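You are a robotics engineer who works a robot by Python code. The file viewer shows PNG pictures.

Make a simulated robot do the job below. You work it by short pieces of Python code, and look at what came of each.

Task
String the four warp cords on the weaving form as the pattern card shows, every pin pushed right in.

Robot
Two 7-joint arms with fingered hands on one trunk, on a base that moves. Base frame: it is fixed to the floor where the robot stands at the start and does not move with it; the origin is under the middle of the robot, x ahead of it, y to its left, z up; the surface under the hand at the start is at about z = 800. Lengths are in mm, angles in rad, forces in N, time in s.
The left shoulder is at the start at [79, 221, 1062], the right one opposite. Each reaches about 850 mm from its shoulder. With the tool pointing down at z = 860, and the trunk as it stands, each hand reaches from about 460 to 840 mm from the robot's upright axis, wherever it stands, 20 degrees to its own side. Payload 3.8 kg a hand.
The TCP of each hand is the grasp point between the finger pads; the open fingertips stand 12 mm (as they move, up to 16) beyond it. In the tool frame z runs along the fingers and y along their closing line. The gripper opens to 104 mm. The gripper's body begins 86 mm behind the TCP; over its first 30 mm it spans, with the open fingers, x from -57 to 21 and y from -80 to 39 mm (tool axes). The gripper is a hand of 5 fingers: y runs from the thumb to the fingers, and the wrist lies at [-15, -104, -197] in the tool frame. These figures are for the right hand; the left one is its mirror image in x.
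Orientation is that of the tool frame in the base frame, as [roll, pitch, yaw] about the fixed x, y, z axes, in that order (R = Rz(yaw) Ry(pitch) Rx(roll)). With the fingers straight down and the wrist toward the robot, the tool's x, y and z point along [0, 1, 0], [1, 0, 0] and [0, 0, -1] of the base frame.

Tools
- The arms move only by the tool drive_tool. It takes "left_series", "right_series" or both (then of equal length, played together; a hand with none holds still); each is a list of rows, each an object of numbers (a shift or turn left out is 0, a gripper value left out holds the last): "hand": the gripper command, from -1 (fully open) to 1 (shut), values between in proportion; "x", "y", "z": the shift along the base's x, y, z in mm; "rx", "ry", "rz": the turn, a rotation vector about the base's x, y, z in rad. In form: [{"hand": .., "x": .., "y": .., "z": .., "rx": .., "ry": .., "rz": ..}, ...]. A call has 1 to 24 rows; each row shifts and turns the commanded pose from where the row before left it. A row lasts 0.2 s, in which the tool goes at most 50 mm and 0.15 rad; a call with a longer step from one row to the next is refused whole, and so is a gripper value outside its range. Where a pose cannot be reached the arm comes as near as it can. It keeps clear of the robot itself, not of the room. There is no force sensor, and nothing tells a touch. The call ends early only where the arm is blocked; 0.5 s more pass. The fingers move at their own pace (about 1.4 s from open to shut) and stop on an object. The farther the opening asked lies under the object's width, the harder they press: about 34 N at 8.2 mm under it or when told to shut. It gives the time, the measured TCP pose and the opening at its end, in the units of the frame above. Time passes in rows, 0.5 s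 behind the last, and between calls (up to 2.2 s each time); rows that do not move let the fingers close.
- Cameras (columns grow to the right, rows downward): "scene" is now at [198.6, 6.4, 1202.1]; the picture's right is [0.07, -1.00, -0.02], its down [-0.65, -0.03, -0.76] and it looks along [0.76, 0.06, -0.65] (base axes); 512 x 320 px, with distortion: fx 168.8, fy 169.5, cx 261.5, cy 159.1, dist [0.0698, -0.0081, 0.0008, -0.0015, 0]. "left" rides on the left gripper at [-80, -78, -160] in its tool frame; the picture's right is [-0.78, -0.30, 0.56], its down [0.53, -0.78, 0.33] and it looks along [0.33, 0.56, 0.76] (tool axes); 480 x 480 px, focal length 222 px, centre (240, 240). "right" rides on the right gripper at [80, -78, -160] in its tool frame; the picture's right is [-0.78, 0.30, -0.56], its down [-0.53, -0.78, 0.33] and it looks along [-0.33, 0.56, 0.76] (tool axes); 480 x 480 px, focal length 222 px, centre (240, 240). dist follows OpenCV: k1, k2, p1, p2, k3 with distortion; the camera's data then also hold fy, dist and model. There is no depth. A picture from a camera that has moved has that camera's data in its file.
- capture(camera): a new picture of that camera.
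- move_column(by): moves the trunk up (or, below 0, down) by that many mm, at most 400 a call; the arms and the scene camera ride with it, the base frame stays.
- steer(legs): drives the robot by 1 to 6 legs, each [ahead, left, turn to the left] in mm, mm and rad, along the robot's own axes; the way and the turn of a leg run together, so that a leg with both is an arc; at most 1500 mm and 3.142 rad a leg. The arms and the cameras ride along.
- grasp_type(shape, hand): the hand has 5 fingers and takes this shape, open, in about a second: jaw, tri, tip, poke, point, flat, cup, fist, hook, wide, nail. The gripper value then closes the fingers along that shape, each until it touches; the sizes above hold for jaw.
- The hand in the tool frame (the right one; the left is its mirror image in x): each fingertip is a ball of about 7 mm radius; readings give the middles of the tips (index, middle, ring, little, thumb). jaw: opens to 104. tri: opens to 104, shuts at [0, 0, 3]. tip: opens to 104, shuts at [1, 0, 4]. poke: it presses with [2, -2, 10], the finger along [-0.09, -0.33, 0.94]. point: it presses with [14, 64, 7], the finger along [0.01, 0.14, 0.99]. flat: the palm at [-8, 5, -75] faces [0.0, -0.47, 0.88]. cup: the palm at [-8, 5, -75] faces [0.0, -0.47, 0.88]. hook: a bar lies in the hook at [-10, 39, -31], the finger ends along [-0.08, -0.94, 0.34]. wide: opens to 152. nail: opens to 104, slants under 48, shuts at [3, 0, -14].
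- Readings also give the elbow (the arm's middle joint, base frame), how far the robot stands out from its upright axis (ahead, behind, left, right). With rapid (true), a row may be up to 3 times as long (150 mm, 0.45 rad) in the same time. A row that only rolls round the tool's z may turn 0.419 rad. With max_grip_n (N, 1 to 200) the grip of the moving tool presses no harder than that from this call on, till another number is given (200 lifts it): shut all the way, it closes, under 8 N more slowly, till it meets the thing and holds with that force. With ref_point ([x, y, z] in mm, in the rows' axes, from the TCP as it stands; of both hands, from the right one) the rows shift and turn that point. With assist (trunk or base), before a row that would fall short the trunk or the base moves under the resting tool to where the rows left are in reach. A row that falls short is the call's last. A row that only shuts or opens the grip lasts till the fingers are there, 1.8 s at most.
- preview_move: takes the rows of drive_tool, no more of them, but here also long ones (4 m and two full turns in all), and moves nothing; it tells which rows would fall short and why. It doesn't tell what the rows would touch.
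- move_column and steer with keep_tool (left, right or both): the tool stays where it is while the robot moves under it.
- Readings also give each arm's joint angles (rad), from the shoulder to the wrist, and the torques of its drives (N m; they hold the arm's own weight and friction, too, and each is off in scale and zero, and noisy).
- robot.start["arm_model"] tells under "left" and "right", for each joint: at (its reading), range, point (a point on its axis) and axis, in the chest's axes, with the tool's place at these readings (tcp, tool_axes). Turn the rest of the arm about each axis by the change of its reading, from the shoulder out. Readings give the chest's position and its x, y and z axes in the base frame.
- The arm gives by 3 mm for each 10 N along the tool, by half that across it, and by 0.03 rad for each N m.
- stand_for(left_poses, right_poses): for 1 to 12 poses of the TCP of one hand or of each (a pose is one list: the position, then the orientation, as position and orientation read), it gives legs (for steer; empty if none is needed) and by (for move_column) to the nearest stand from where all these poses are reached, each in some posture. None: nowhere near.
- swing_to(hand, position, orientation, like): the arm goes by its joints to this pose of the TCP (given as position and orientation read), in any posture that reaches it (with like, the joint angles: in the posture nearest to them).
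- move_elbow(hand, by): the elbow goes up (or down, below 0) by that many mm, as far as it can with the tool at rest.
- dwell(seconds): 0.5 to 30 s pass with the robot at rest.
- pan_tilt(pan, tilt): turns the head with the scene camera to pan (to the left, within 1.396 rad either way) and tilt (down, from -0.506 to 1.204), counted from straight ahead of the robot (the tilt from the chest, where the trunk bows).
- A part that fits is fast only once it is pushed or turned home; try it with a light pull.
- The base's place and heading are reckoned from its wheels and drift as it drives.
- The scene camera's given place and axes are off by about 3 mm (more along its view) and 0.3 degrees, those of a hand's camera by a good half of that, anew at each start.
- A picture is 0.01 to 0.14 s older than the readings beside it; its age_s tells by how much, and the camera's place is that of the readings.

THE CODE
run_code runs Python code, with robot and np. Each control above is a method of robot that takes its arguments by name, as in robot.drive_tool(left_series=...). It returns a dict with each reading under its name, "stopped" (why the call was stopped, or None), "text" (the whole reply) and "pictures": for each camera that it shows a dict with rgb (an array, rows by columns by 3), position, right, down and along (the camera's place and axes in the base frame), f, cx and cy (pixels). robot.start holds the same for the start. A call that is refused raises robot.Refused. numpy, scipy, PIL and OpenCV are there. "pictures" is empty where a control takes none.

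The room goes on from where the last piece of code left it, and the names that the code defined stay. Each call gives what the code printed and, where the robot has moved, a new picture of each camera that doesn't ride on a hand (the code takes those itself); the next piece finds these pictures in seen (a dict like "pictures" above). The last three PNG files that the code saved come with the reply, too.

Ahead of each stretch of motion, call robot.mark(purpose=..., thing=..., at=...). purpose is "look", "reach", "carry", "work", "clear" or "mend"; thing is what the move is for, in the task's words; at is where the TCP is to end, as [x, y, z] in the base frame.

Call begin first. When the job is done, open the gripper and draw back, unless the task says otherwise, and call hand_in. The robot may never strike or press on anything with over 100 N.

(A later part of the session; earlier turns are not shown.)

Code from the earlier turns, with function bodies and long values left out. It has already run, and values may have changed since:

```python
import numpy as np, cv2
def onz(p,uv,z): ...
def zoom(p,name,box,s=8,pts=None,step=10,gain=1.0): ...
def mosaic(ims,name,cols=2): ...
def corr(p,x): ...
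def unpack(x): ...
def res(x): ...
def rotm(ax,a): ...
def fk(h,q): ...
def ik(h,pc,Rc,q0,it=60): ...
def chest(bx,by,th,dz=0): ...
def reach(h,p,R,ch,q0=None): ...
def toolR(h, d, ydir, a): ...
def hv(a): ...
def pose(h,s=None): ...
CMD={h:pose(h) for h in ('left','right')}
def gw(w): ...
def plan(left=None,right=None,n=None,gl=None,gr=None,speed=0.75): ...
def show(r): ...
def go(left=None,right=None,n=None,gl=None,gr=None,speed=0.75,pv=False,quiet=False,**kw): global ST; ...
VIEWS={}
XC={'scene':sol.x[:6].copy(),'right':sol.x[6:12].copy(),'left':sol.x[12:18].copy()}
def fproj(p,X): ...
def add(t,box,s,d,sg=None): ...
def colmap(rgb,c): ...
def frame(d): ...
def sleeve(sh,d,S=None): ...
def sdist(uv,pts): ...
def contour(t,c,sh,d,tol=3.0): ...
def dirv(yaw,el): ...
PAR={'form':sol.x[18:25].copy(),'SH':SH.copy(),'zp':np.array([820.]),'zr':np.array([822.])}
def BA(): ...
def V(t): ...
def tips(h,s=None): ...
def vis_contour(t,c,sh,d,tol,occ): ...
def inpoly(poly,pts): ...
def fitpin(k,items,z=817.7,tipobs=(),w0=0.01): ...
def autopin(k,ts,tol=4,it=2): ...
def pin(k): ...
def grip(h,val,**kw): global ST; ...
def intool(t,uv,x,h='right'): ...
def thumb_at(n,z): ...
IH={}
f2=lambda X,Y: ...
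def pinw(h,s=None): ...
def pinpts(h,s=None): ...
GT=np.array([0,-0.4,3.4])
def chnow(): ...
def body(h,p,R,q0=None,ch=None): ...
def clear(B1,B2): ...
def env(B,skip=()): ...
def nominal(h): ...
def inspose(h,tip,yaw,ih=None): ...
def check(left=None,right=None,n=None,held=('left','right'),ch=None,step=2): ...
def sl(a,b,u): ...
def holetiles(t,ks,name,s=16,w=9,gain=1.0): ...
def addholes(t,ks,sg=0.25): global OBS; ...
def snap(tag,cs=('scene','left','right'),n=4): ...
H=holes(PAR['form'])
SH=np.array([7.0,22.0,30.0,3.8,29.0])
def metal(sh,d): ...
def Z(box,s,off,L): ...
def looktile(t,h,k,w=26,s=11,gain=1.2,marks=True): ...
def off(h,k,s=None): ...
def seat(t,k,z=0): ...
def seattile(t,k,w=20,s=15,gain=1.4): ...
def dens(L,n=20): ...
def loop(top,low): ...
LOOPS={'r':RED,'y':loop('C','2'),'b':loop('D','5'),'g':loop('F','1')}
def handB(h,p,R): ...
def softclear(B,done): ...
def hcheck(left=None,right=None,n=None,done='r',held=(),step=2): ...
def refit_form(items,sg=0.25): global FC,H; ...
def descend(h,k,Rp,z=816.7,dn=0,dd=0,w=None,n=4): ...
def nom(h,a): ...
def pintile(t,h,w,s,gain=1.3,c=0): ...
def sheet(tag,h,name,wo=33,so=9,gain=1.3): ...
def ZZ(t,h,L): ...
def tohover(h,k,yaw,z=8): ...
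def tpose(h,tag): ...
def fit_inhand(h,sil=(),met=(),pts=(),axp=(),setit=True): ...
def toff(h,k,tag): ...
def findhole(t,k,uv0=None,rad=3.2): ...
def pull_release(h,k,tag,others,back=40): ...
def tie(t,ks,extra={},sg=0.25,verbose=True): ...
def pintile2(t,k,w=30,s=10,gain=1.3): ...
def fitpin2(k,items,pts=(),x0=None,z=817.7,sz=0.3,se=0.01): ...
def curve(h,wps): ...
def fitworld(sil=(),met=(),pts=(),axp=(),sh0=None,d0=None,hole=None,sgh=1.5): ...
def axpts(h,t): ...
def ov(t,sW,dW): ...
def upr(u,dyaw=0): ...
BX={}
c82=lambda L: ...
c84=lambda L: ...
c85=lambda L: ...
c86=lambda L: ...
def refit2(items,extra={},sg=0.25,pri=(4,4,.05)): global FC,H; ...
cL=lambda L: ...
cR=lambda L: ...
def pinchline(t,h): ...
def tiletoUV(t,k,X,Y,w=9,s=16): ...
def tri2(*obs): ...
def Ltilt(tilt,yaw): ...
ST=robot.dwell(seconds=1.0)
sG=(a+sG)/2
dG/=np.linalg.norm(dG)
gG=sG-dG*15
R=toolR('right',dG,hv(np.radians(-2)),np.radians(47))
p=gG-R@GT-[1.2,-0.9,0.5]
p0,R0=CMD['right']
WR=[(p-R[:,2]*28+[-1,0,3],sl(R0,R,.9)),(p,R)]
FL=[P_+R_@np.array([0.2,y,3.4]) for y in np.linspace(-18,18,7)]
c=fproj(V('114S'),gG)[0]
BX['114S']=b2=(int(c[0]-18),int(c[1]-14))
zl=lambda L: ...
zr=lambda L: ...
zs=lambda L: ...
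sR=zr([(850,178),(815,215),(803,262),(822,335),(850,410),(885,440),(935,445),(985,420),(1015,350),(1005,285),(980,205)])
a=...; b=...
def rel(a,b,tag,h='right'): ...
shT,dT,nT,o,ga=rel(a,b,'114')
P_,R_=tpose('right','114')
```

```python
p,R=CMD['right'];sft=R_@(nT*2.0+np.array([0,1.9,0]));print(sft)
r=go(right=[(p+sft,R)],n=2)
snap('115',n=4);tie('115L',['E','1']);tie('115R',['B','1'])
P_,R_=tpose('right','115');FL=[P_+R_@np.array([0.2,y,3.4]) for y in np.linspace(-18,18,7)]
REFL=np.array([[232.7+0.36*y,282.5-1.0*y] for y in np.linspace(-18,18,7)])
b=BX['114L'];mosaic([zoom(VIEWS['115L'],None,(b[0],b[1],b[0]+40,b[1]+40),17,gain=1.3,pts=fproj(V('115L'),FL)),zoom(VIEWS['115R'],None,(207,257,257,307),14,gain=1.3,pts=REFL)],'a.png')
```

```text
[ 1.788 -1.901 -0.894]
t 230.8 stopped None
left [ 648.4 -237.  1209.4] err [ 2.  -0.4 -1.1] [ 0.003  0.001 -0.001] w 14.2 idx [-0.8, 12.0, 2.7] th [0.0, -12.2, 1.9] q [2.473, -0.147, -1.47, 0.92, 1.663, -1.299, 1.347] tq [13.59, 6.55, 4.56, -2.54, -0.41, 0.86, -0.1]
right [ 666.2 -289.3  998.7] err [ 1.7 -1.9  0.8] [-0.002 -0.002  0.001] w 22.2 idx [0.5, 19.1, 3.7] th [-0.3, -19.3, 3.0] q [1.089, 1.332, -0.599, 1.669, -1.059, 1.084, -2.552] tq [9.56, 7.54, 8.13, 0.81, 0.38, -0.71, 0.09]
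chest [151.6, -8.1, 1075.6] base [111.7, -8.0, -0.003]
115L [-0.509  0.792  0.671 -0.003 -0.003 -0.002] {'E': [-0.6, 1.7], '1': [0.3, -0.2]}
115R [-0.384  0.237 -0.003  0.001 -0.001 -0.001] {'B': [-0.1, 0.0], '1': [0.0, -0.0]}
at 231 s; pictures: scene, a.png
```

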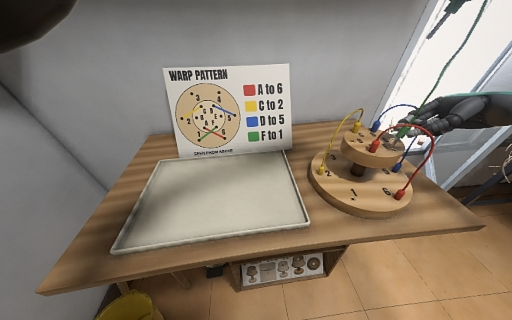

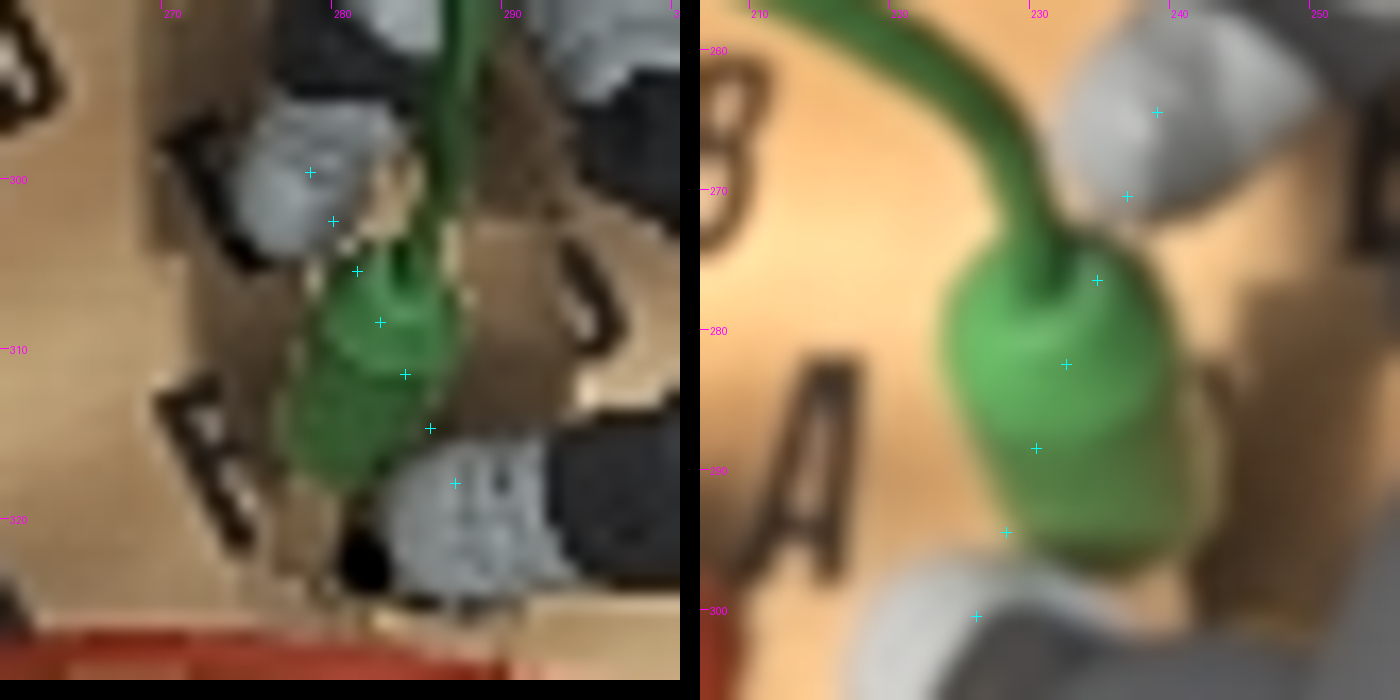

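```python
grip('right',1,max_grip_n=14)
snap('116',n=4);PAR['v116L']=PAR['v114L'].copy();tie('116R',['B','1']);PAR['v116S']=PAR['v112S'].copy()
c=fproj(V('116S'),H['F']+[4,0,28])[0];BX['116S']=b2=(int(c[0]-18),int(c[1]-18));b=BX['114L']
mosaic([zoom(VIEWS['116L'],None,(b[0],b[1],b[0]+40,b[1]+40),14,gain=1.4,pts=fproj(V('116L'),[H['F']])),zoom(VIEWS['116R'],None,(207,257,257,307),11,gain=1.3,pts=REFL),zoom(VIEWS['116S'],None,(b2[0],b2[1],b2[0]+36,b2[1]+36),16,gain=1.2,pts=fproj(V('116S'),[H['F']]))],'a.png',3)
```

```text
t 232.1 stopped None
left [ 648.4 -237.  1209.4] err [ 2.  -0.4 -1.1] [ 0.003  0.001 -0.001] w 14.2 idx [-0.8, 12.0, 2.7] th [0.0, -12.2, 1.9] q [2.473, -0.147, -1.47, 0.92, 1.663, -1.299, 1.347] tq [13.6, 6.46, 4.55, -2.55, -0.42, 0.84, -0.09]
right [ 666.1 -289.3  998.8] err [ 1.6 -1.9  0.9] [-0.002 -0.002  0.001] w 9.3 idx [1.0, 11.0, 4.4] th [-0.7, -12.8, 2.8] q [1.089, 1.332, -0.599, 1.67, -1.058, 1.084, -2.552] tq [9.56, 7.12, 8.11, 0.57, 0.41, -0.69, 0.07]
chest [151.7, -8.1, 1075.6] base [111.7, -8.0, -0.003]
116R [-0.372  0.217 -0.018  0.001 -0.001 -0.001] {'B': [-0.1, 0.0], '1': [0.0, -0.0]}
at 232 s; pictures: scene, a.png
```

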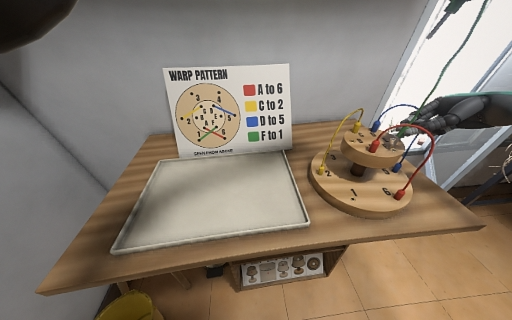

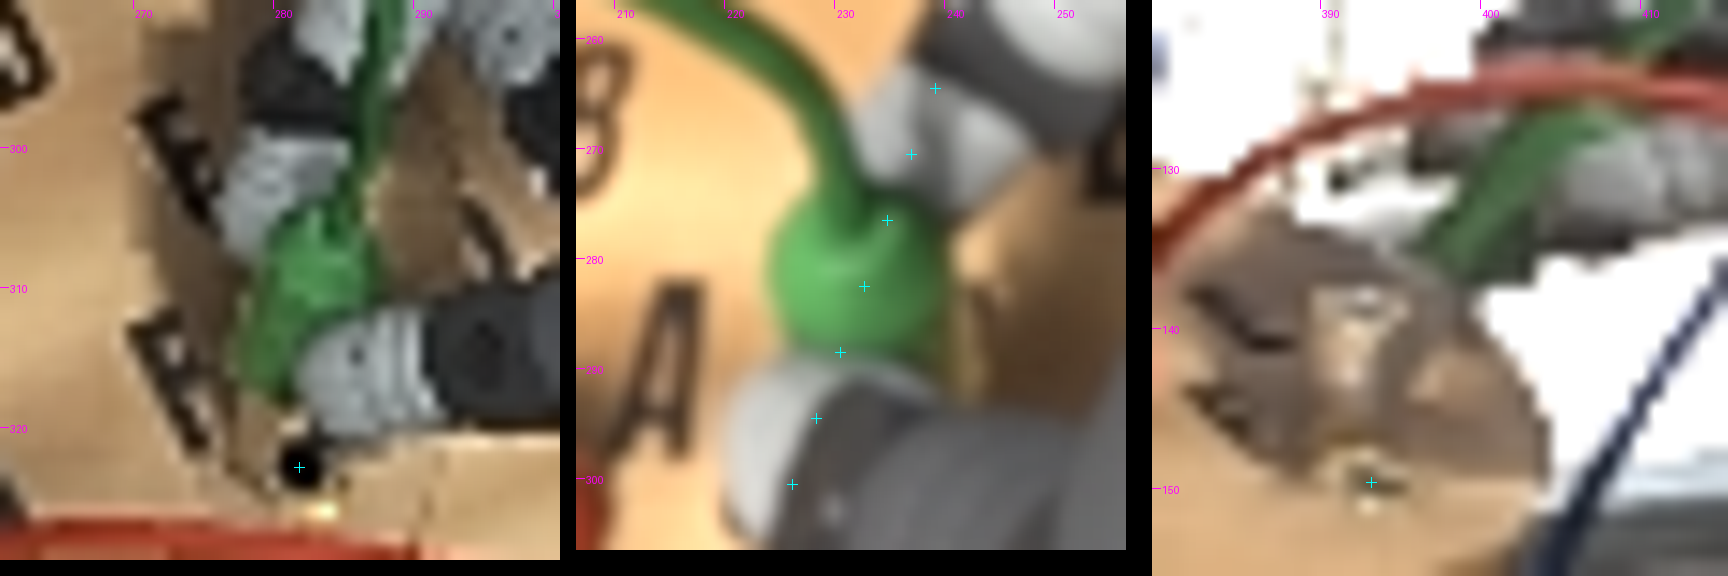

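```python
zl=lambda L:Z(BX['114L'],14,(0,0),L);zr=lambda L:Z((207,257),11,(576,0),L);zs=lambda L:Z(BX['116S'],16,(1152,0),L)
a,b=fitworld(sil=[('116L',zl([(305,207),(368,228),(384,275),(285,402),(248,385),(234,340),(258,270)])),('116R',zr([(812,187),(778,225),(767,270),(780,330),(950,240),(972,300),(985,375)])),('116S',zs([(1515,135),(1415,250),(1470,290),(1530,282)]))],
 pts=[('116R',-31,np.array(zr([(848,228)])[0]),.8),('116L',SH[4],np.array(zl([(232,462)])[0]),1.2)],axp=[('116S',zs([(1418,310)])[0],.7)],sh0=a,d0=np.array([-.15,.25,-.95]))
shT,dT,nT,o,ga=rel(a,b,'116');print('tip-F',a+b*SH[4]-H['F'])
b=(b+dG)/2;b/=np.linalg.norm(b);P_,R_=tpose('right','116');dT=R_.T@b;mid=np.array(ST['right_fingertips'])[[0,4]].mean(0)
IH['right']=(mid+nT*0.3+dT*ga,dT);print(IH['right']);toff('right','F','116')
p,R=inspose('right',H['F']+[0,0,6.5],8);e=(P_-CMD['right'][0])*[1,1,0];p=p-e*0.7
p0,R0=CMD['right'];l0,L0=CMD['left']
WR=[(p0+(p-p0)*[.3,.3,0]+[0,0,4],sl(R0,R,.4)),(p,R)];WL=[(np.array([634,-220,1176.]),L0)]
hcheck(WL,WR,6,done='rby',held=('left','right'),step=1)
robot.mark(purpose='carry',thing='green pin: over hole F',at=list(p))
r=go(WL,WR,7)
snap('117',n=4);holetiles('117L',['B','E','F','1'],'b.png');holetiles('117R',['B','1'],'c.png')
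mosaic([looktile('117L','right','F',w=24,s=14,gain=1.5,marks=False),looktile('117S','right','F',w=17,s=20,gain=1.2,marks=False)],'a.png')
```

```text
sh [ 660.9 -282.2  983.1] d [-0.125  0.249 -0.96 ] tilt 16.2 az -63.0 tip-hole  
 [ 0.3 -0.3  0.2  0.2  0.5 -0.2 -0.   0.2  0.9  0.3  0.9  0.5  1.2  0.4 -1.8 -0.5  0.8  0.3 -0.5 -0.3  0.5 -0.7 -0.7]
grip at 15.0 y -1.9 n(in) 0.2 dT [-0.666  0.061  0.743] a 48.0
tip-F [4.027 6.774 3.155]
(array([-10.176,  -0.463,  14.473]), array([-0.674,  0.029,  0.738]))
right F tied tip-hole [4.5 6.3 3. ] shoulder-hole [ 9.2 -0.9 31.5] tilt [-9.  13.8] tied-read [-0.1  0.4  0.2]
 0 | l [ 645. -235. 1207.] m0.25 (165, 'pin', 'pinA') (139, 'pin', 'r') | r [ 664. -287.  999.] m0.52 (2, 'pin', 'top') (6, 'litp', 'b') (116, 'ttip', 'cam') span 213
 1 | l [ 643. -232. 1200.] m0.27 (158, 'pin', 'pinA') (133, 'pin', 'r') | r [ 662. -286. 1001.] m0.48 (3, 'pin', 'top') (5, 'thumb', 'r') (110, 'ttip', 'cam') span 205
 2 | l [ 640. -228. 1193.] m0.30 (151, 'pin', 'pinA') (127, 'pin', 'r') | r [ 660. -285. 1003.] m0.44 (4, 'pin', 'top') (3, 'thumb', 'r') (106, 'ttip', 'cam') span 198
 3 | l [ 638. -225. 1186.] m0.33 (145, 'pin', 'pinA') (121, 'pin', 'r') | r [ 658. -284. 1004.] m0.40 (5, 'pin', 'top') (1, 'thumb', 'r') (102, 'ttip', 'cam') span 190
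 4 | l [ 635. -222. 1179.] m0.35 (138, 'pin', 'pinA') (116, 'pin', 'r') | r [ 655. -283. 1005.] m0.36 (5, 'pin', 'top') (-2, 'thumb', 'r') (99, 'ttip', 'cam') span 183
 5 | l [ 634. -220. 1176.] m0.36 (135, 'pin', 'pinA') (113, 'pin', 'r') | r [ 653. -283. 1005.] m0.34 (6, 'pin', 'top') (-3, 'thumb', 'r') (98, 'ttip', 'cam') span 180
t 234.0 stopped None
left [ 633.4 -219.4 1175. ] err [-0.6  0.6 -1. ] [0.001 0.001 0.001] w 14.2 idx [-0.8, 12.0, 2.7] th [0.0, -12.2, 1.9] q [2.435, -0.009, -1.494, 1.197, 1.609, -1.258, 1.489] tq [13.15, 5.52, 5.42, -2.73, -0.56, 0.74, -0.06]
right [ 655.5 -283.9 1006. ] err [ 2.1 -1.2  0.9] [ 0.003 -0.003  0.001] w 9.2 idx [1.0, 11.0, 4.4] th [-0.7, -12.8, 2.8] q [1.143, 1.326, -0.581, 1.737, -1.178, 1.136, -2.719] tq [9.05, 6.84, 8.26, 0.2, 0.35, -0.81, 0.04]
chest [151.6, -8.2, 1075.6] base [111.7, -8.0, -0.003]
117L right F box (264, 281) s 14
117S right F box (379, 126) s 20
at 234 s; pictures: scene, b.png, c.png, a.png
```

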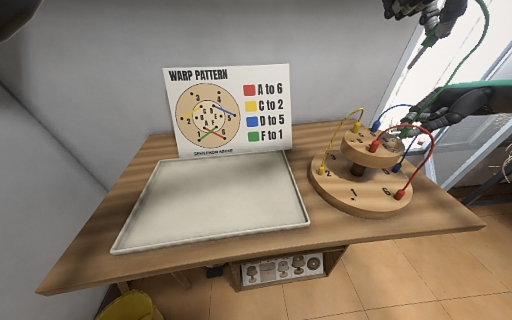

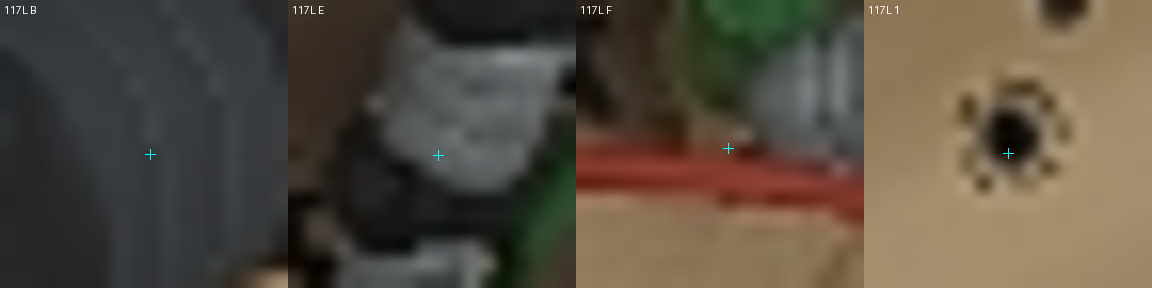

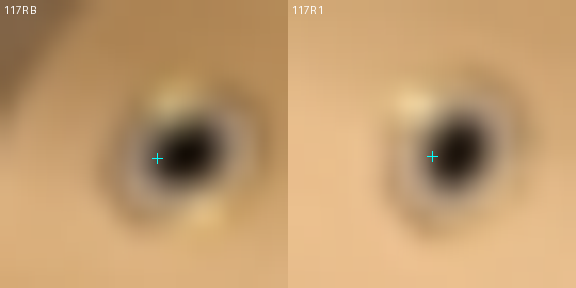

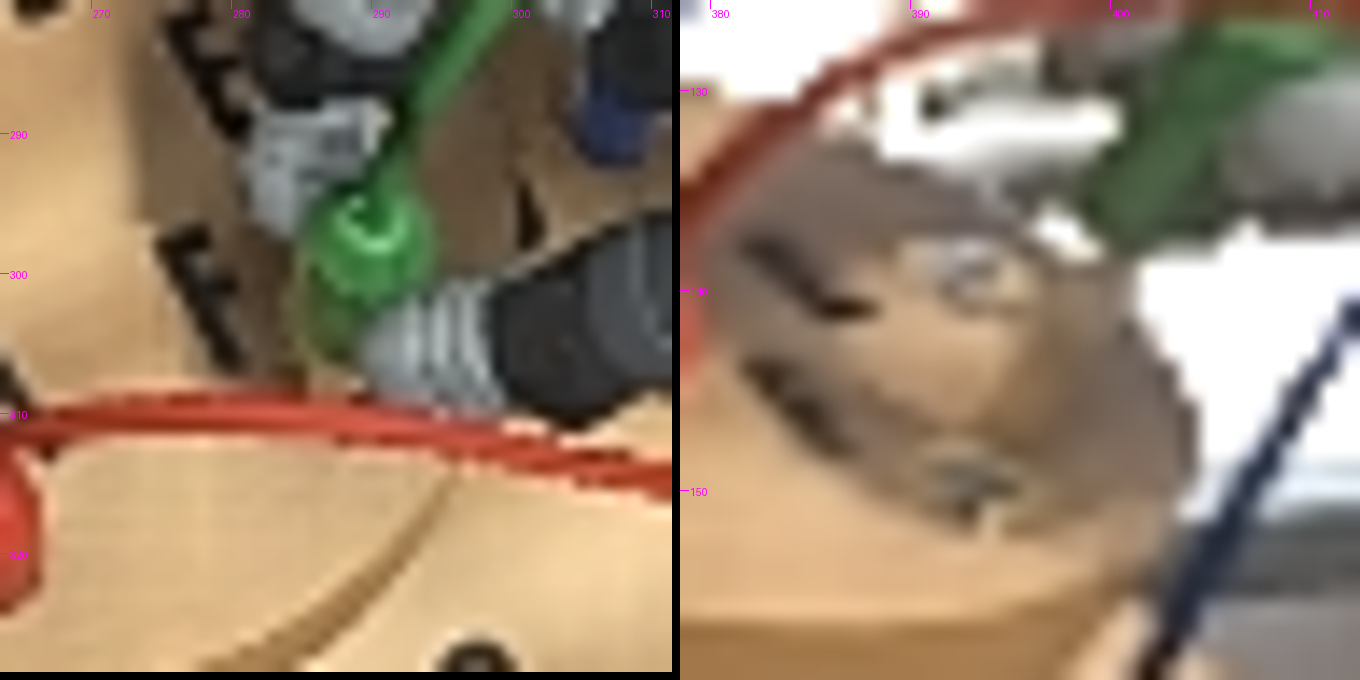

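```python
z112=lambda L:Z(BX['112L'],18,(0,0),L)
LM={'Flow':onz(V('112L'),np.array(z112([(209,378)])[0]),H['F'][2]),'Ftop':onz(V('112L'),np.array(z112([(112,224)])[0]),H['F'][2])};print(LM)
H.update(LM)
zl=lambda L:Z((264,281),14,(0,0),L);zs=lambda L:Z((379,126),20,(680,0),L)
tie('117L',['1'],extra={'Flow':np.array(zl([(237,366)])[0]),'Ftop':np.array(zl([(157,241)])[0])});tie('117R',['B','1'])
tie('117S',[],extra={'F':np.array(zs([(972,486)])[0])})
for k in LM:H.pop(k)
toff('right','F','117')
P_,R_=tpose('right','117');sh,d=P_+R_@IH['right'][0],R_@IH['right'][1]
a,b=fitworld(sil=[('117L',zl([(345,185),(310,222),(295,290),(300,345),(335,368),(420,205),(436,245),(425,285)])),('117R',zr([(812,187),(778,225),(767,270),(780,330),(950,240),(972,300),(985,375)])),('117S',zs([(1180,55),(1125,125),(1085,205),(1125,250),(1195,245)]))],
 pts=[('117R',-31,np.array(zr([(848,228)])[0]),.8),('117L',-31,np.array(zl([(372,218)])[0]),.6)],axp=[('117S',zs([(1085,290)])[0],.6),('117S',zs([(1030,385)])[0],.6),('117L',zl([(322,383)])[0],.8)],sh0=sh,d0=d)
print('tip-F',a+b*SH[4]-H['F'],'sh',a-H['F']);rel(a,b,'117')
mosaic([zoom(VIEWS['117L'],None,(264,281,312,329),11,gain=1.5,pts=np.vstack([ov('117L',a,b),fproj(V('117L'),[H['F']])])),zoom(VIEWS['117S'],None,(379,126,413,160),16,gain=1.5,pts=np.vstack([ov('117S',a,b),fproj(V('117S'),[H['F']])])),zoom(VIEWS['117R'],None,(207,257,257,307),11,gain=1.3,pts=ov('117R',a,b))],'a.png',3)
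```

```text
{'Flow': array([ 659.382, -269.135,  951.37 ]), 'Ftop': array([ 677.303, -265.634,  951.37 ])}
117L [-0.239  0.858  0.207 -0.003 -0.001  0.   ] {'1': [0.1, -0.2], 'Flow': [-0.1, 0.0], 'Ftop': [-0.0, 0.4]}
117R [-1.281  0.293 -0.027  0.    -0.003 -0.   ] {'B': [-0.1, 0.0], '1': [-0.0, -0.0]}
117S [-0.181  0.313  0.15  -0.001 -0.     0.   ] {'F': [-0.0, 0.0]}
right F tied tip-hole [0.2 1.6 7.5] shoulder-hole [ 0.1  1.5 37.2] tilt [0.1 0.3] tied-read [-1.   1.6  0.1]
sh [ 652.6 -280.6  987.2] d [ 0.028  0.017 -0.999] tilt 1.9 az -148.0 tip-hole  
 [-0.   0.4  0.3  1.8  1.6 -0.2 -0.2 -0.3 -0.1  0.8  0.3  0.8  0.8  1.5  0.7 -1.8 -1.3 -2.2 -0.7 -1.2 -0.6 -0.5  1.   0.1 -0.1  0.6 -1. ]
tip-F [0.282 1.539 6.061] sh [-0.546  1.02  35.792]
grip at 16.4 y -1.2 n(in) 0.8 dT [-0.667  0.056  0.743] a 48.0
at 234 s; pictures: a.png
```

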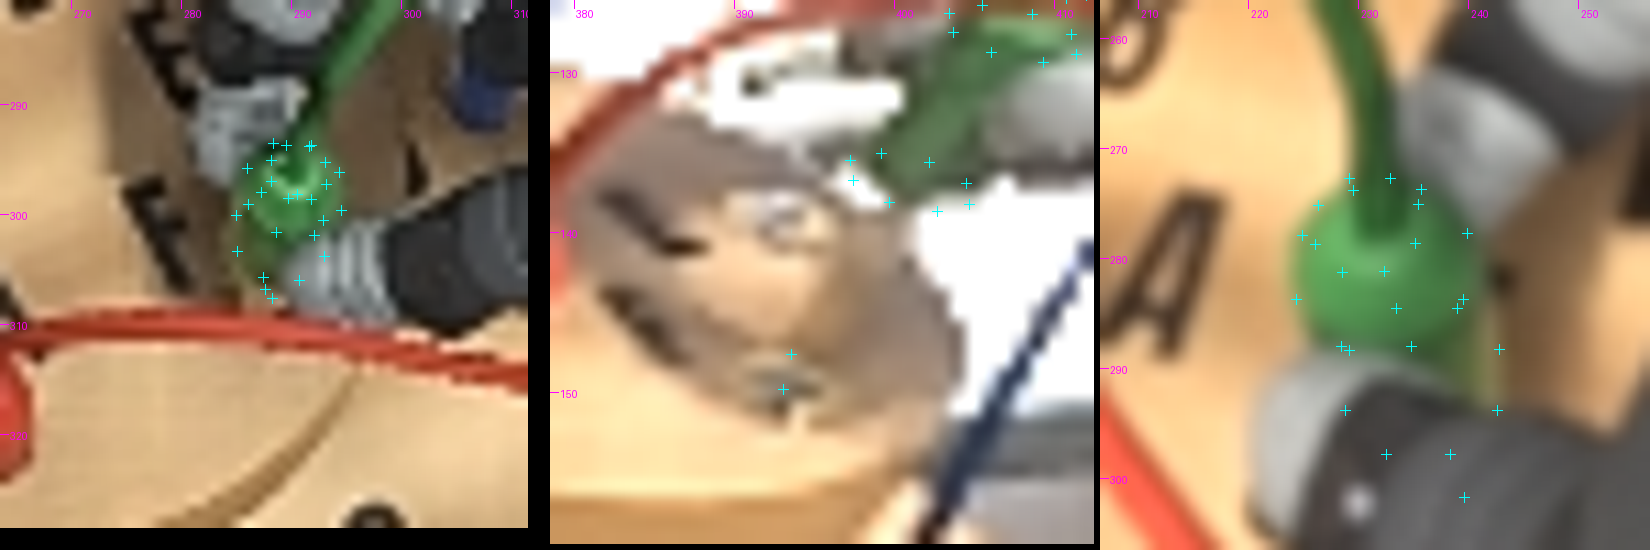

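```python
p,R=CMD['right'];p2=p+[0,-0.7,-11]
robot.mark(purpose='work',thing='green pin: push home in hole F',at=list(p+[0,0,-38]))
r=go(right=[(p2,R)],n=6)
snap('118',n=4);PAR['v118L']=PAR['v117L'].copy();PAR['v118S']=PAR['v117S'].copy();tie('118R',['B','1']);toff('right','F','118')
ax_=[H['F']+[0,0,z] for z in (0,12,24,36,48)]
mosaic([zoom(VIEWS['118L'],None,(264,281,312,329),11,gain=1.5,pts=fproj(V('118L'),ax_)),zoom(VIEWS['118S'],None,(379,126,413,160),16,gain=1.5,pts=fproj(V('118S'),ax_)),zoom(VIEWS['118R'],None,(207,257,257,307),11,gain=1.3,pts=REFL)],'a.png',3)
```

```text
t 235.5 stopped None
left [ 632.5 -219.8 1174.4] err [-1.5  0.2 -1.6] [ 0.001  0.001 -0.001] w 14.2 idx [-0.8, 12.0, 2.7] th [0.0, -12.2, 1.9] q [2.435, -0.009, -1.494, 1.196, 1.611, -1.258, 1.489] tq [13.44, 5.43, 5.68, -2.67, -0.47, 0.7, -0.11]
right [ 655.4 -284.   996. ] err [ 2.  -0.6  1.9] [-0.001 -0.005 -0.   ] w 9.4 idx [1.0, 11.0, 4.4] th [0.9, -13.0, 2.3] q [1.121, 1.333, -0.583, 1.742, -1.178, 1.115, -2.735] tq [6.68, 5.81, 5.11, 0.53, -0.48, 0.04, -0.11]
chest [151.1, -7.8, 1075.7] base [111.7, -8.0, -0.003]
118R [-1.084  1.724  0.239  0.002 -0.001 -0.   ] {'B': [-0.0, 0.2], '1': [-0.0, -0.1]}
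right F tied tip-hole [-0.1  0.7 -3.5] shoulder-hole [-0.3  0.6 26.2] tilt [0.4 0.1] tied-read [-1.5  0.9 -0.9]
at 236 s; pictures: scene, a.png
```

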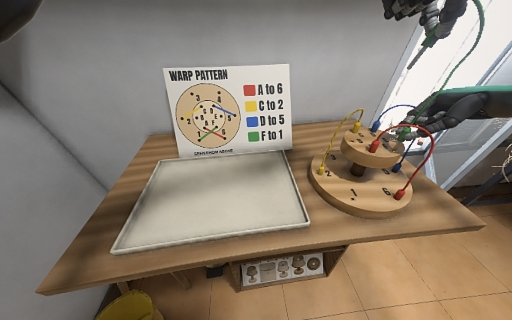

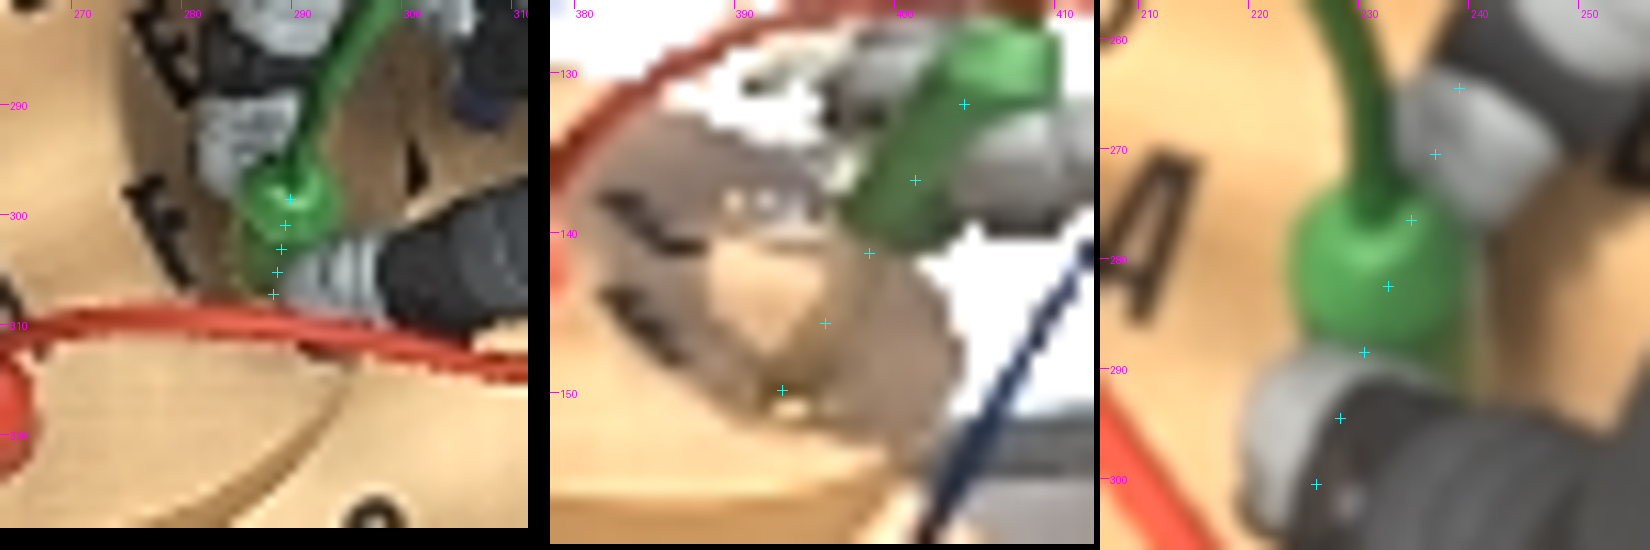

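```python
snap('119',('scene','left'),n=16);PAR['v119L']=PAR['v117L'].copy();PAR['v119S']=PAR['v117S'].copy()
def enh(t,box,s,pts=None,lo=None):
    x0,y0,x1,y1=box;a=VIEWS[t]['rgb'].astype(float);sub=a[y0:y1,x0:x1];l,h_=np.percentile(sub,1),np.percentile(sub,97)
    return zoom(np.clip((a-l)/(h_-l),0,1)*255,None,box,s,pts=pts)
mosaic([enh('119S',(386,140,402,156),36),enh('117S',(386,140,402,156),36),enh('113S',(386,140,402,156),36),enh('119L',(278,294,298,314),29,pts=fproj(V('119L'),[H['F']]))],'a.png')
print(fproj(V('119S'),[H['F'],H['F']+[0,0,12]]),fproj(V('117S'),[H['F']]),fproj(V('113S'),[H['F']]))
```

```text
[[393.052 149.922]
 [395.697 145.725]] [[393.076 149.844]] [[393.247 149.633]]
at 236 s; pictures: a.png
```

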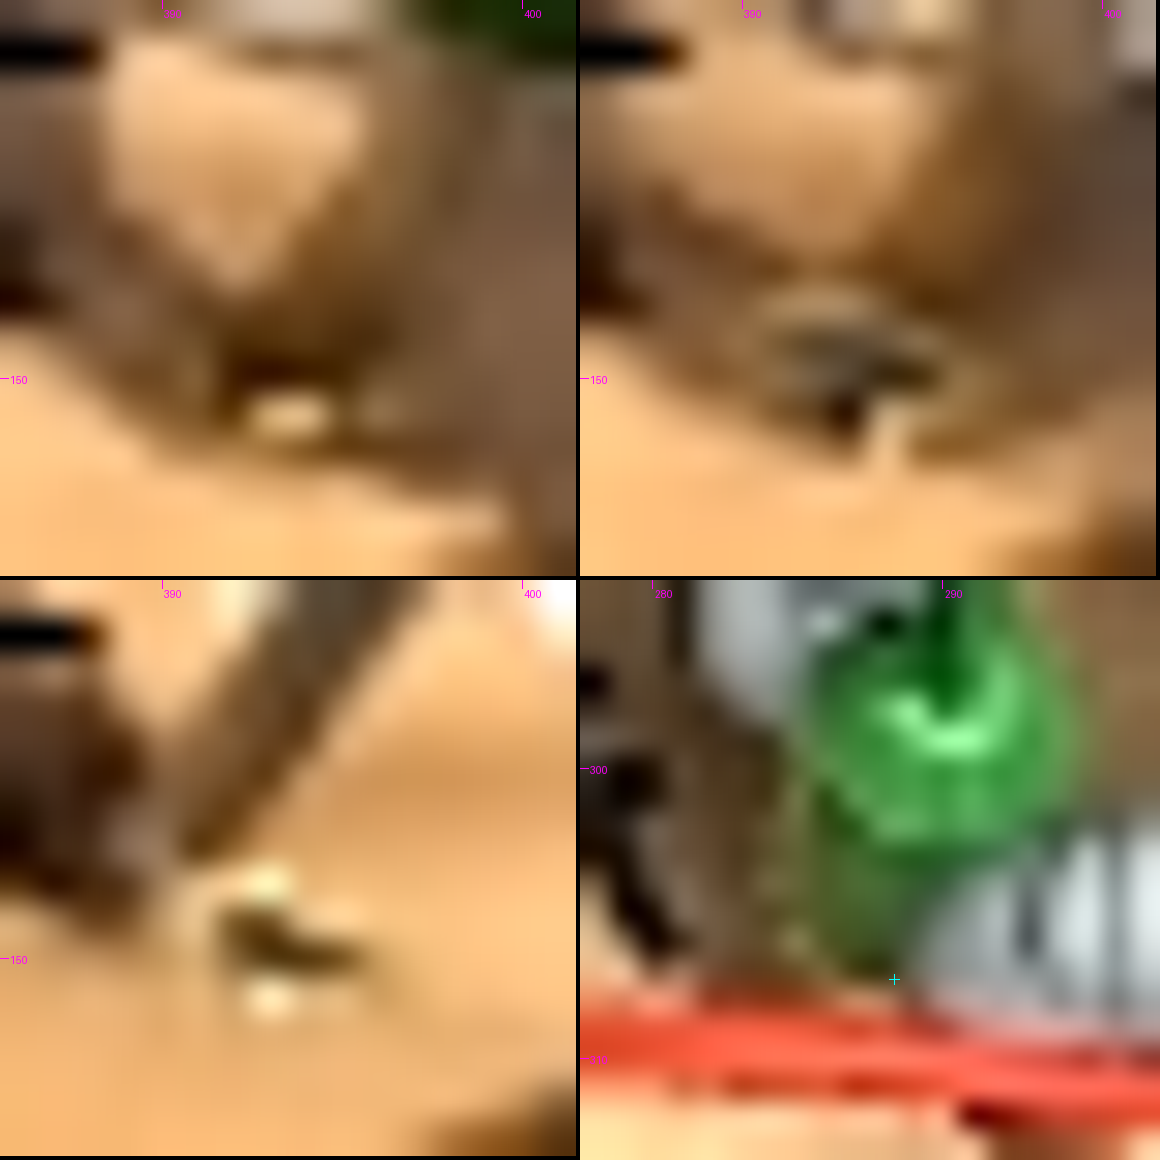

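```python
def force(h,s1,s0,pt):
    ch=(np.array(s1['chest position']),np.array(s1['chest axes']).T);q=np.array(s1[h+'_joint angles']);o=fk(h,q)
    Jp=(ch[1]@o[2].T).T+ch[0];ax=(ch[1]@o[3].T).T
    Jt=np.array([np.cross(ax[i],(pt-Jp[i])/1000) for i in range(7)])
    dt=np.array(s1[h+'_joint torques'])-np.array(s0[h+'_joint torques']);sg=np.array([.6,.6,.5,.4,.08,.08,.05])
    Aw=-Jt/sg[:,None];F,res,_,_=np.linalg.lstsq(Aw,dt/sg,rcond=None);C=np.linalg.inv(Aw.T@Aw)
    print('F',F.round(1),'+-',np.sqrt(np.diag(C)).round(1),'res',(Aw@F-dt/sg).round(1))
S_=lambda t:VIEWS[t]['state']
force('right',S_('118R'),S_('117R'),H['F']+[0,0,-2])
force('left',S_('72L'),S_('71L'),H['C'])
force('left',S_('83L'),S_('82L'),H['C'])
force('left',S_('84L'),S_('82L'),H['C'])
force('right',S_('92R'),S_('87R'),H['2'])
force('right',S_('94R'),S_('87R'),H['2'])
```

```text
F [-0.2 -0.6  7. ] +- [0.5 0.7 0.7] res [-1.5  0.9  0.1 -0.7  0.9 -0.3 -1.2]
F [ 2.5 -2.1 11.1] +- [0.3 0.7 0.8] res [-0.1  2.1 -1.7  1.5 -0.4  0.2  2.5]
F [-0.6  1.1  3.5] +- [0.4 0.8 0.8] res [ 0.4 -0.8 -0.3 -1.1  0.8  0.  -1.6]
F [ 0.2  1.6 18.2] +- [0.4 0.8 0.8] res [ 0.3  0.4 -2.2 -1.7  2.   0.4 -1.8]
F [-0.1 -1.3  8. ] +- [0.9 0.6 0.8] res [-1.4 -1.4 -0.4  0.4 -0.3  0.3  0.9]
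F [-3.  -1.7 16.8] +- [0.9 0.6 0.8] res [-1.7 -1.2  0.8 -1.  -0.3  0.6 -1.2]
at 236 s; pictures: none, as the robot has not moved
```

```python
p,R=CMD['right']
r=go(right=[(p+[0,0,3.5],R,1.5),(p+[-1.2,-1.3,3.5],R,3),(p+[-1.2,-1.3,-2.5],R,6)],n=6)
snap('120',n=8);PAR['v120L']=PAR['v117L'].copy();PAR['v120S']=PAR['v117S'].copy();tie('120R',['B','1']);toff('right','F','120')
force('right',S_('120R'),S_('117R'),H['F']+[0,0,-2])
mosaic([zoom(VIEWS['120L'],None,(274,289,304,319),18,gain=1.5,pts=fproj(V('120L'),ax_)),enh('120S',(386,138,406,158),27,pts=fproj(V('120S'),ax_)),zoom(VIEWS['120R'],None,(207,257,257,307),11,gain=1.3,pts=REFL)],'a.png',3)
```

```text
t 237.0 stopped None
left [ 632.5 -219.7 1174.5] err [-1.5  0.3 -1.5] [ 0.002 -0.001  0.   ] w 14.2 idx [-0.8, 12.0, 2.7] th [0.0, -12.2, 1.9] q [2.435, -0.009, -1.494, 1.196, 1.609, -1.258, 1.489] tq [13.09, 5.22, 5.55, -2.67, -0.5, 0.72, -0.11]
right [ 653.4 -286.7  995.8] err [ 1.2 -2.   4.2] [-0.003 -0.011 -0.001] w 9.6 idx [1.0, 11.0, 4.4] th [0.9, -13.0, 2.3] q [1.11, 1.344, -0.579, 1.745, -1.168, 1.108, -2.745] tq [4.76, 6.22, 4.03, 0.78, -0.68, 0.38, -0.15]
chest [150.1, -8.6, 1075.4] base [111.7, -8.0, -0.003]
120R [-1.33   1.609 -0.557  0.    -0.002 -0.   ] {'B': [-0.1, 0.1], '1': [-0.0, -0.1]}
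right F tied tip-hole [-2.8 -2.1 -3.2] shoulder-hole [-3.1 -2.  26.6] tilt [ 0.6 -0.1] tied-read [-2.3  1.  -0.3]
F [-0.1 -1.1  9.5] +- [0.5 0.7 0.7] res [-0.2 -0.3 -0.1 -0.8  0.8 -0.1 -1.5]
at 237 s; pictures: scene, a.png
```

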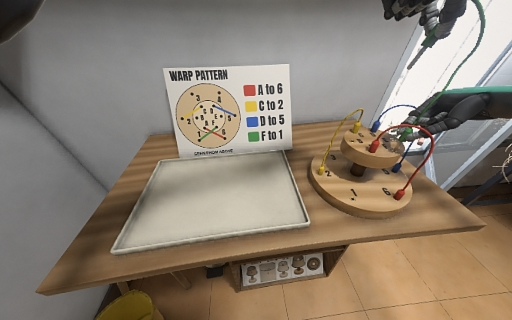

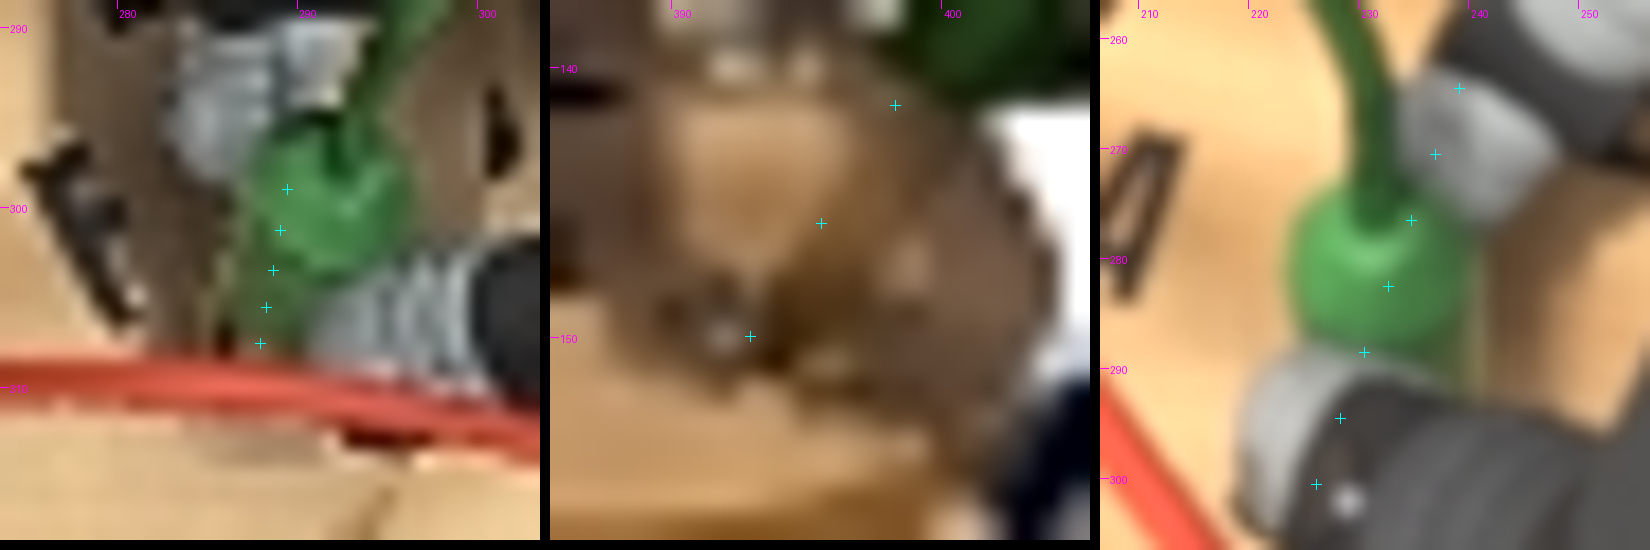

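```python
c0=corr(VIEWS['120L'],XC['left']);Pl,Rl=pose('left',S_('120L'))
def camat(p,R):
    c=dict(c0);Q=R@Rl.T
    c['position']=p+Q@(c0['position']-Pl)
    for k in ('right','down','along'):c[k]=Q@c0[k]
    return c
RD=dens(LOOPS['r'],5);YD=dens(LOOPS['y'],5)
for p_ in ([640,-180,1100],[670,-170,1100],[690,-180,1100],[660,-150,1085],[690,-150,1100],[620,-160,1060]):
  for tilt,yaw in ((10,0),(5,-15)):
    p_=np.array(p_,float);R=Ltilt(tilt,yaw);c=camat(p_,R);v=H['F']-c['position'];L=np.linalg.norm(v);v/=L
    occ=lambda X:np.linalg.norm(np.cross(X-c['position'],v),axis=1).min()
    B=handB('left',p_,R)+[(p_+R@(IH['left'][0]+IH['left'][1]*27),3,'pin')]
    print(p_,tilt,yaw,'L %d az %d fromvert %d'%(L,np.degrees(np.arctan2(v[1],v[0])),np.degrees(np.arccos(-v[2]))),fproj(c,H['F'])[0].round(),'red %d'%occ(RD),'m%.2f'%body('left',p_,R)[2],softclear(B,'ryb')[1])
```

```text
[ 640. -180. 1100.] 10 0 L 364 az -53 fromvert 24 [308. 295.] red 6 m0.60 (64, 'pin', 'y')
[ 640. -180. 1100.] 5 -15 L 372 az -63 fromvert 28 [288. 286.] red 6 m0.66 (64, 'pin', 'y')
[ 670. -170. 1100.] 10 0 L 361 az -65 fromvert 23 [324. 312.] red 1 m0.60 (41, 'pin', 'y')
[ 670. -170. 1100.] 5 -15 L 371 az -73 fromvert 27 [305. 298.] red 1 m0.64 (40, 'pin', 'y')
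[ 690. -180. 1100.] 10 0 L 355 az -71 fromvert 21 [324. 328.] red 3 m0.54 (31, 'pin', 'y')
[ 690. -180. 1100.] 5 -15 L 365 az -79 fromvert 25 [309. 313.] red 3 m0.58 (30, 'pin', 'y')
[ 660. -150. 1085.] 10 0 L 357 az -64 fromvert 27 [336. 298.] red 5 m0.69 (43, 'pin', 'y')
[ 660. -150. 1085.] 5 -15 L 369 az -72 fromvert 31 [313. 283.] red 4 m0.73 (41, 'pin', 'y')
[ 690. -150. 1100.] 10 0 L 366 az -74 fromvert 25 [344. 321.] red 1 m0.64 (39, 'pin', 'y')
[ 690. -150. 1100.] 5 -15 L 379 az -81 fromvert 29 [324. 302.] red 2 m0.66 (37, 'pin', 'y')
[ 620. -160. 1060.] 10 0 L 342 az -51 fromvert 31 [320. 268.] red 14 m0.70 (65, 'pin', 'y')
[ 620. -160. 1060.] 5 -15 L 352 az -60 fromvert 35 [295. 258.] red 13 m0.77 (64, 'idip', 'y')
at 237 s; pictures: none, as the robot has not moved
```

```python
p,R=CMD['right'];l0,L0=CMD['left']
pL,RL=inspose('left',H['1']+[-2,30,75],-5)
WL=[(l0+[-3,6,-3],L0,2),([608,-182,1085],sl(L0,RL,.6),9),(pL,RL,16)];WR=[(p+[0,0,2.8],R,2),(p+[0,0,2.8],R,16)]
hcheck(WL,WR,16,done='rby',held=('left','right'),step=3)
c=camat(pL,RL);v=H['F']-c['position'];v/=np.linalg.norm(v);print(np.linalg.norm(np.cross(RD-c['position'],v),axis=1).min(),v)
robot.mark(purpose='carry',thing='green cord: left pin toward hole 1',at=list(pL))
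r=go(WL,WR,16)
snap('121',n=8);holetiles('121L',['B','E','F'],'b.png')
force('right',S_('121R'),S_('117R'),H['F']+[0,0,-2])
mosaic([looktile('121L','right','F',w=24,s=14,gain=1.5,marks=False),zoom(VIEWS['121R'],None,(207,257,257,307),13,gain=1.3,pts=REFL)],'a.png')
zoom(VIEWS['121L'],'c.png',(170,40,450,320),3,gain=1.2);
```

```text
0 | l [ 634. -219. 1176.] m0.37 (135, 'pin', 'pinA') (113, 'pin', 'r') | r [ 652. -285.  992.] m0.32 (-7, 'pin', 'top') (-5, 'thumb', 'r') (101, 'ttip', 'cam') span 193
 3 | l [ 627. -207. 1164.] m0.45 (126, 'pin', 'pinA') (107, 'pin', 'r') | r [ 652. -285.  994.] m0.32 (-5, 'pin', 'top') (-5, 'thumb', 'r') (111, 'ttip', 'cam') span 185
 6 | l [ 615. -189. 1119.] m0.60 (91, 'pin', 'pinA') (83, 'pin', 'r') | r [ 652. -285.  994.] m0.32 (-5, 'pin', 'top') (-5, 'thumb', 'r') (121, 'pin', 'thumb') span 157
 9 | l [ 605. -180. 1066.] m0.69 (63, 'pin', 'pinA') (70, 'pin', 'r') | r [ 652. -285.  994.] m0.32 (-5, 'pin', 'top') (-5, 'thumb', 'r') (105, 'pin', 'ttip') span 130
12 | l [ 597. -177. 1006.] m0.59 (52, 'itip', 'pinA') (50, 'midp', 'y') | r [ 652. -285.  994.] m0.32 (-5, 'pin', 'top') (-5, 'thumb', 'r') (96, 'itip', 'ttip') span 116
15 | l [ 593. -176.  958.] m0.54 (41, 'idip', 'top') (43, 'midp', 'y') | r [ 652. -285.  994.] m0.32 (-5, 'pin', 'top') (-5, 'thumb', 'r') (103, 'itip', 'ttip') span 124
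27.99384201451082 [ 0.478 -0.586 -0.655]
t 241.2 stopped None
left [ 594.4 -177.6  956.5] err [ 1.4 -1.5 -1.5] [ 0.004 -0.    -0.001] w 13.2 idx [-0.8, 12.0, 2.7] th [-0.6, -12.5, 2.3] q [2.086, 0.398, -1.754, 1.969, 0.946, -0.792, 2.115] tq [13.41, 0.77, 7.46, -1.36, -0.5, 0.57, -0.15]
right [ 653.  -286.   997.3] err [ 0.8 -1.3  2.9] [-0.002 -0.006 -0.   ] w 9.6 idx [1.0, 11.0, 4.4] th [0.9, -13.0, 2.3] q [1.121, 1.344, -0.59, 1.745, -1.169, 1.108, -2.74] tq [6.27, 6.11, 5.0, 0.39, -0.46, 0.12, -0.15]
chest [150.2, -8.7, 1075.9] base [111.7, -8.0, -0.003]
F [ 0.  -0.4  7.1] +- [0.5 0.7 0.7] res [-0.9  0.5  0.2 -0.2  0.4 -0.2 -0.5]
121L right F box (286, 181) s 14
at 241 s; pictures: scene, b.png, a.png, c.png
```

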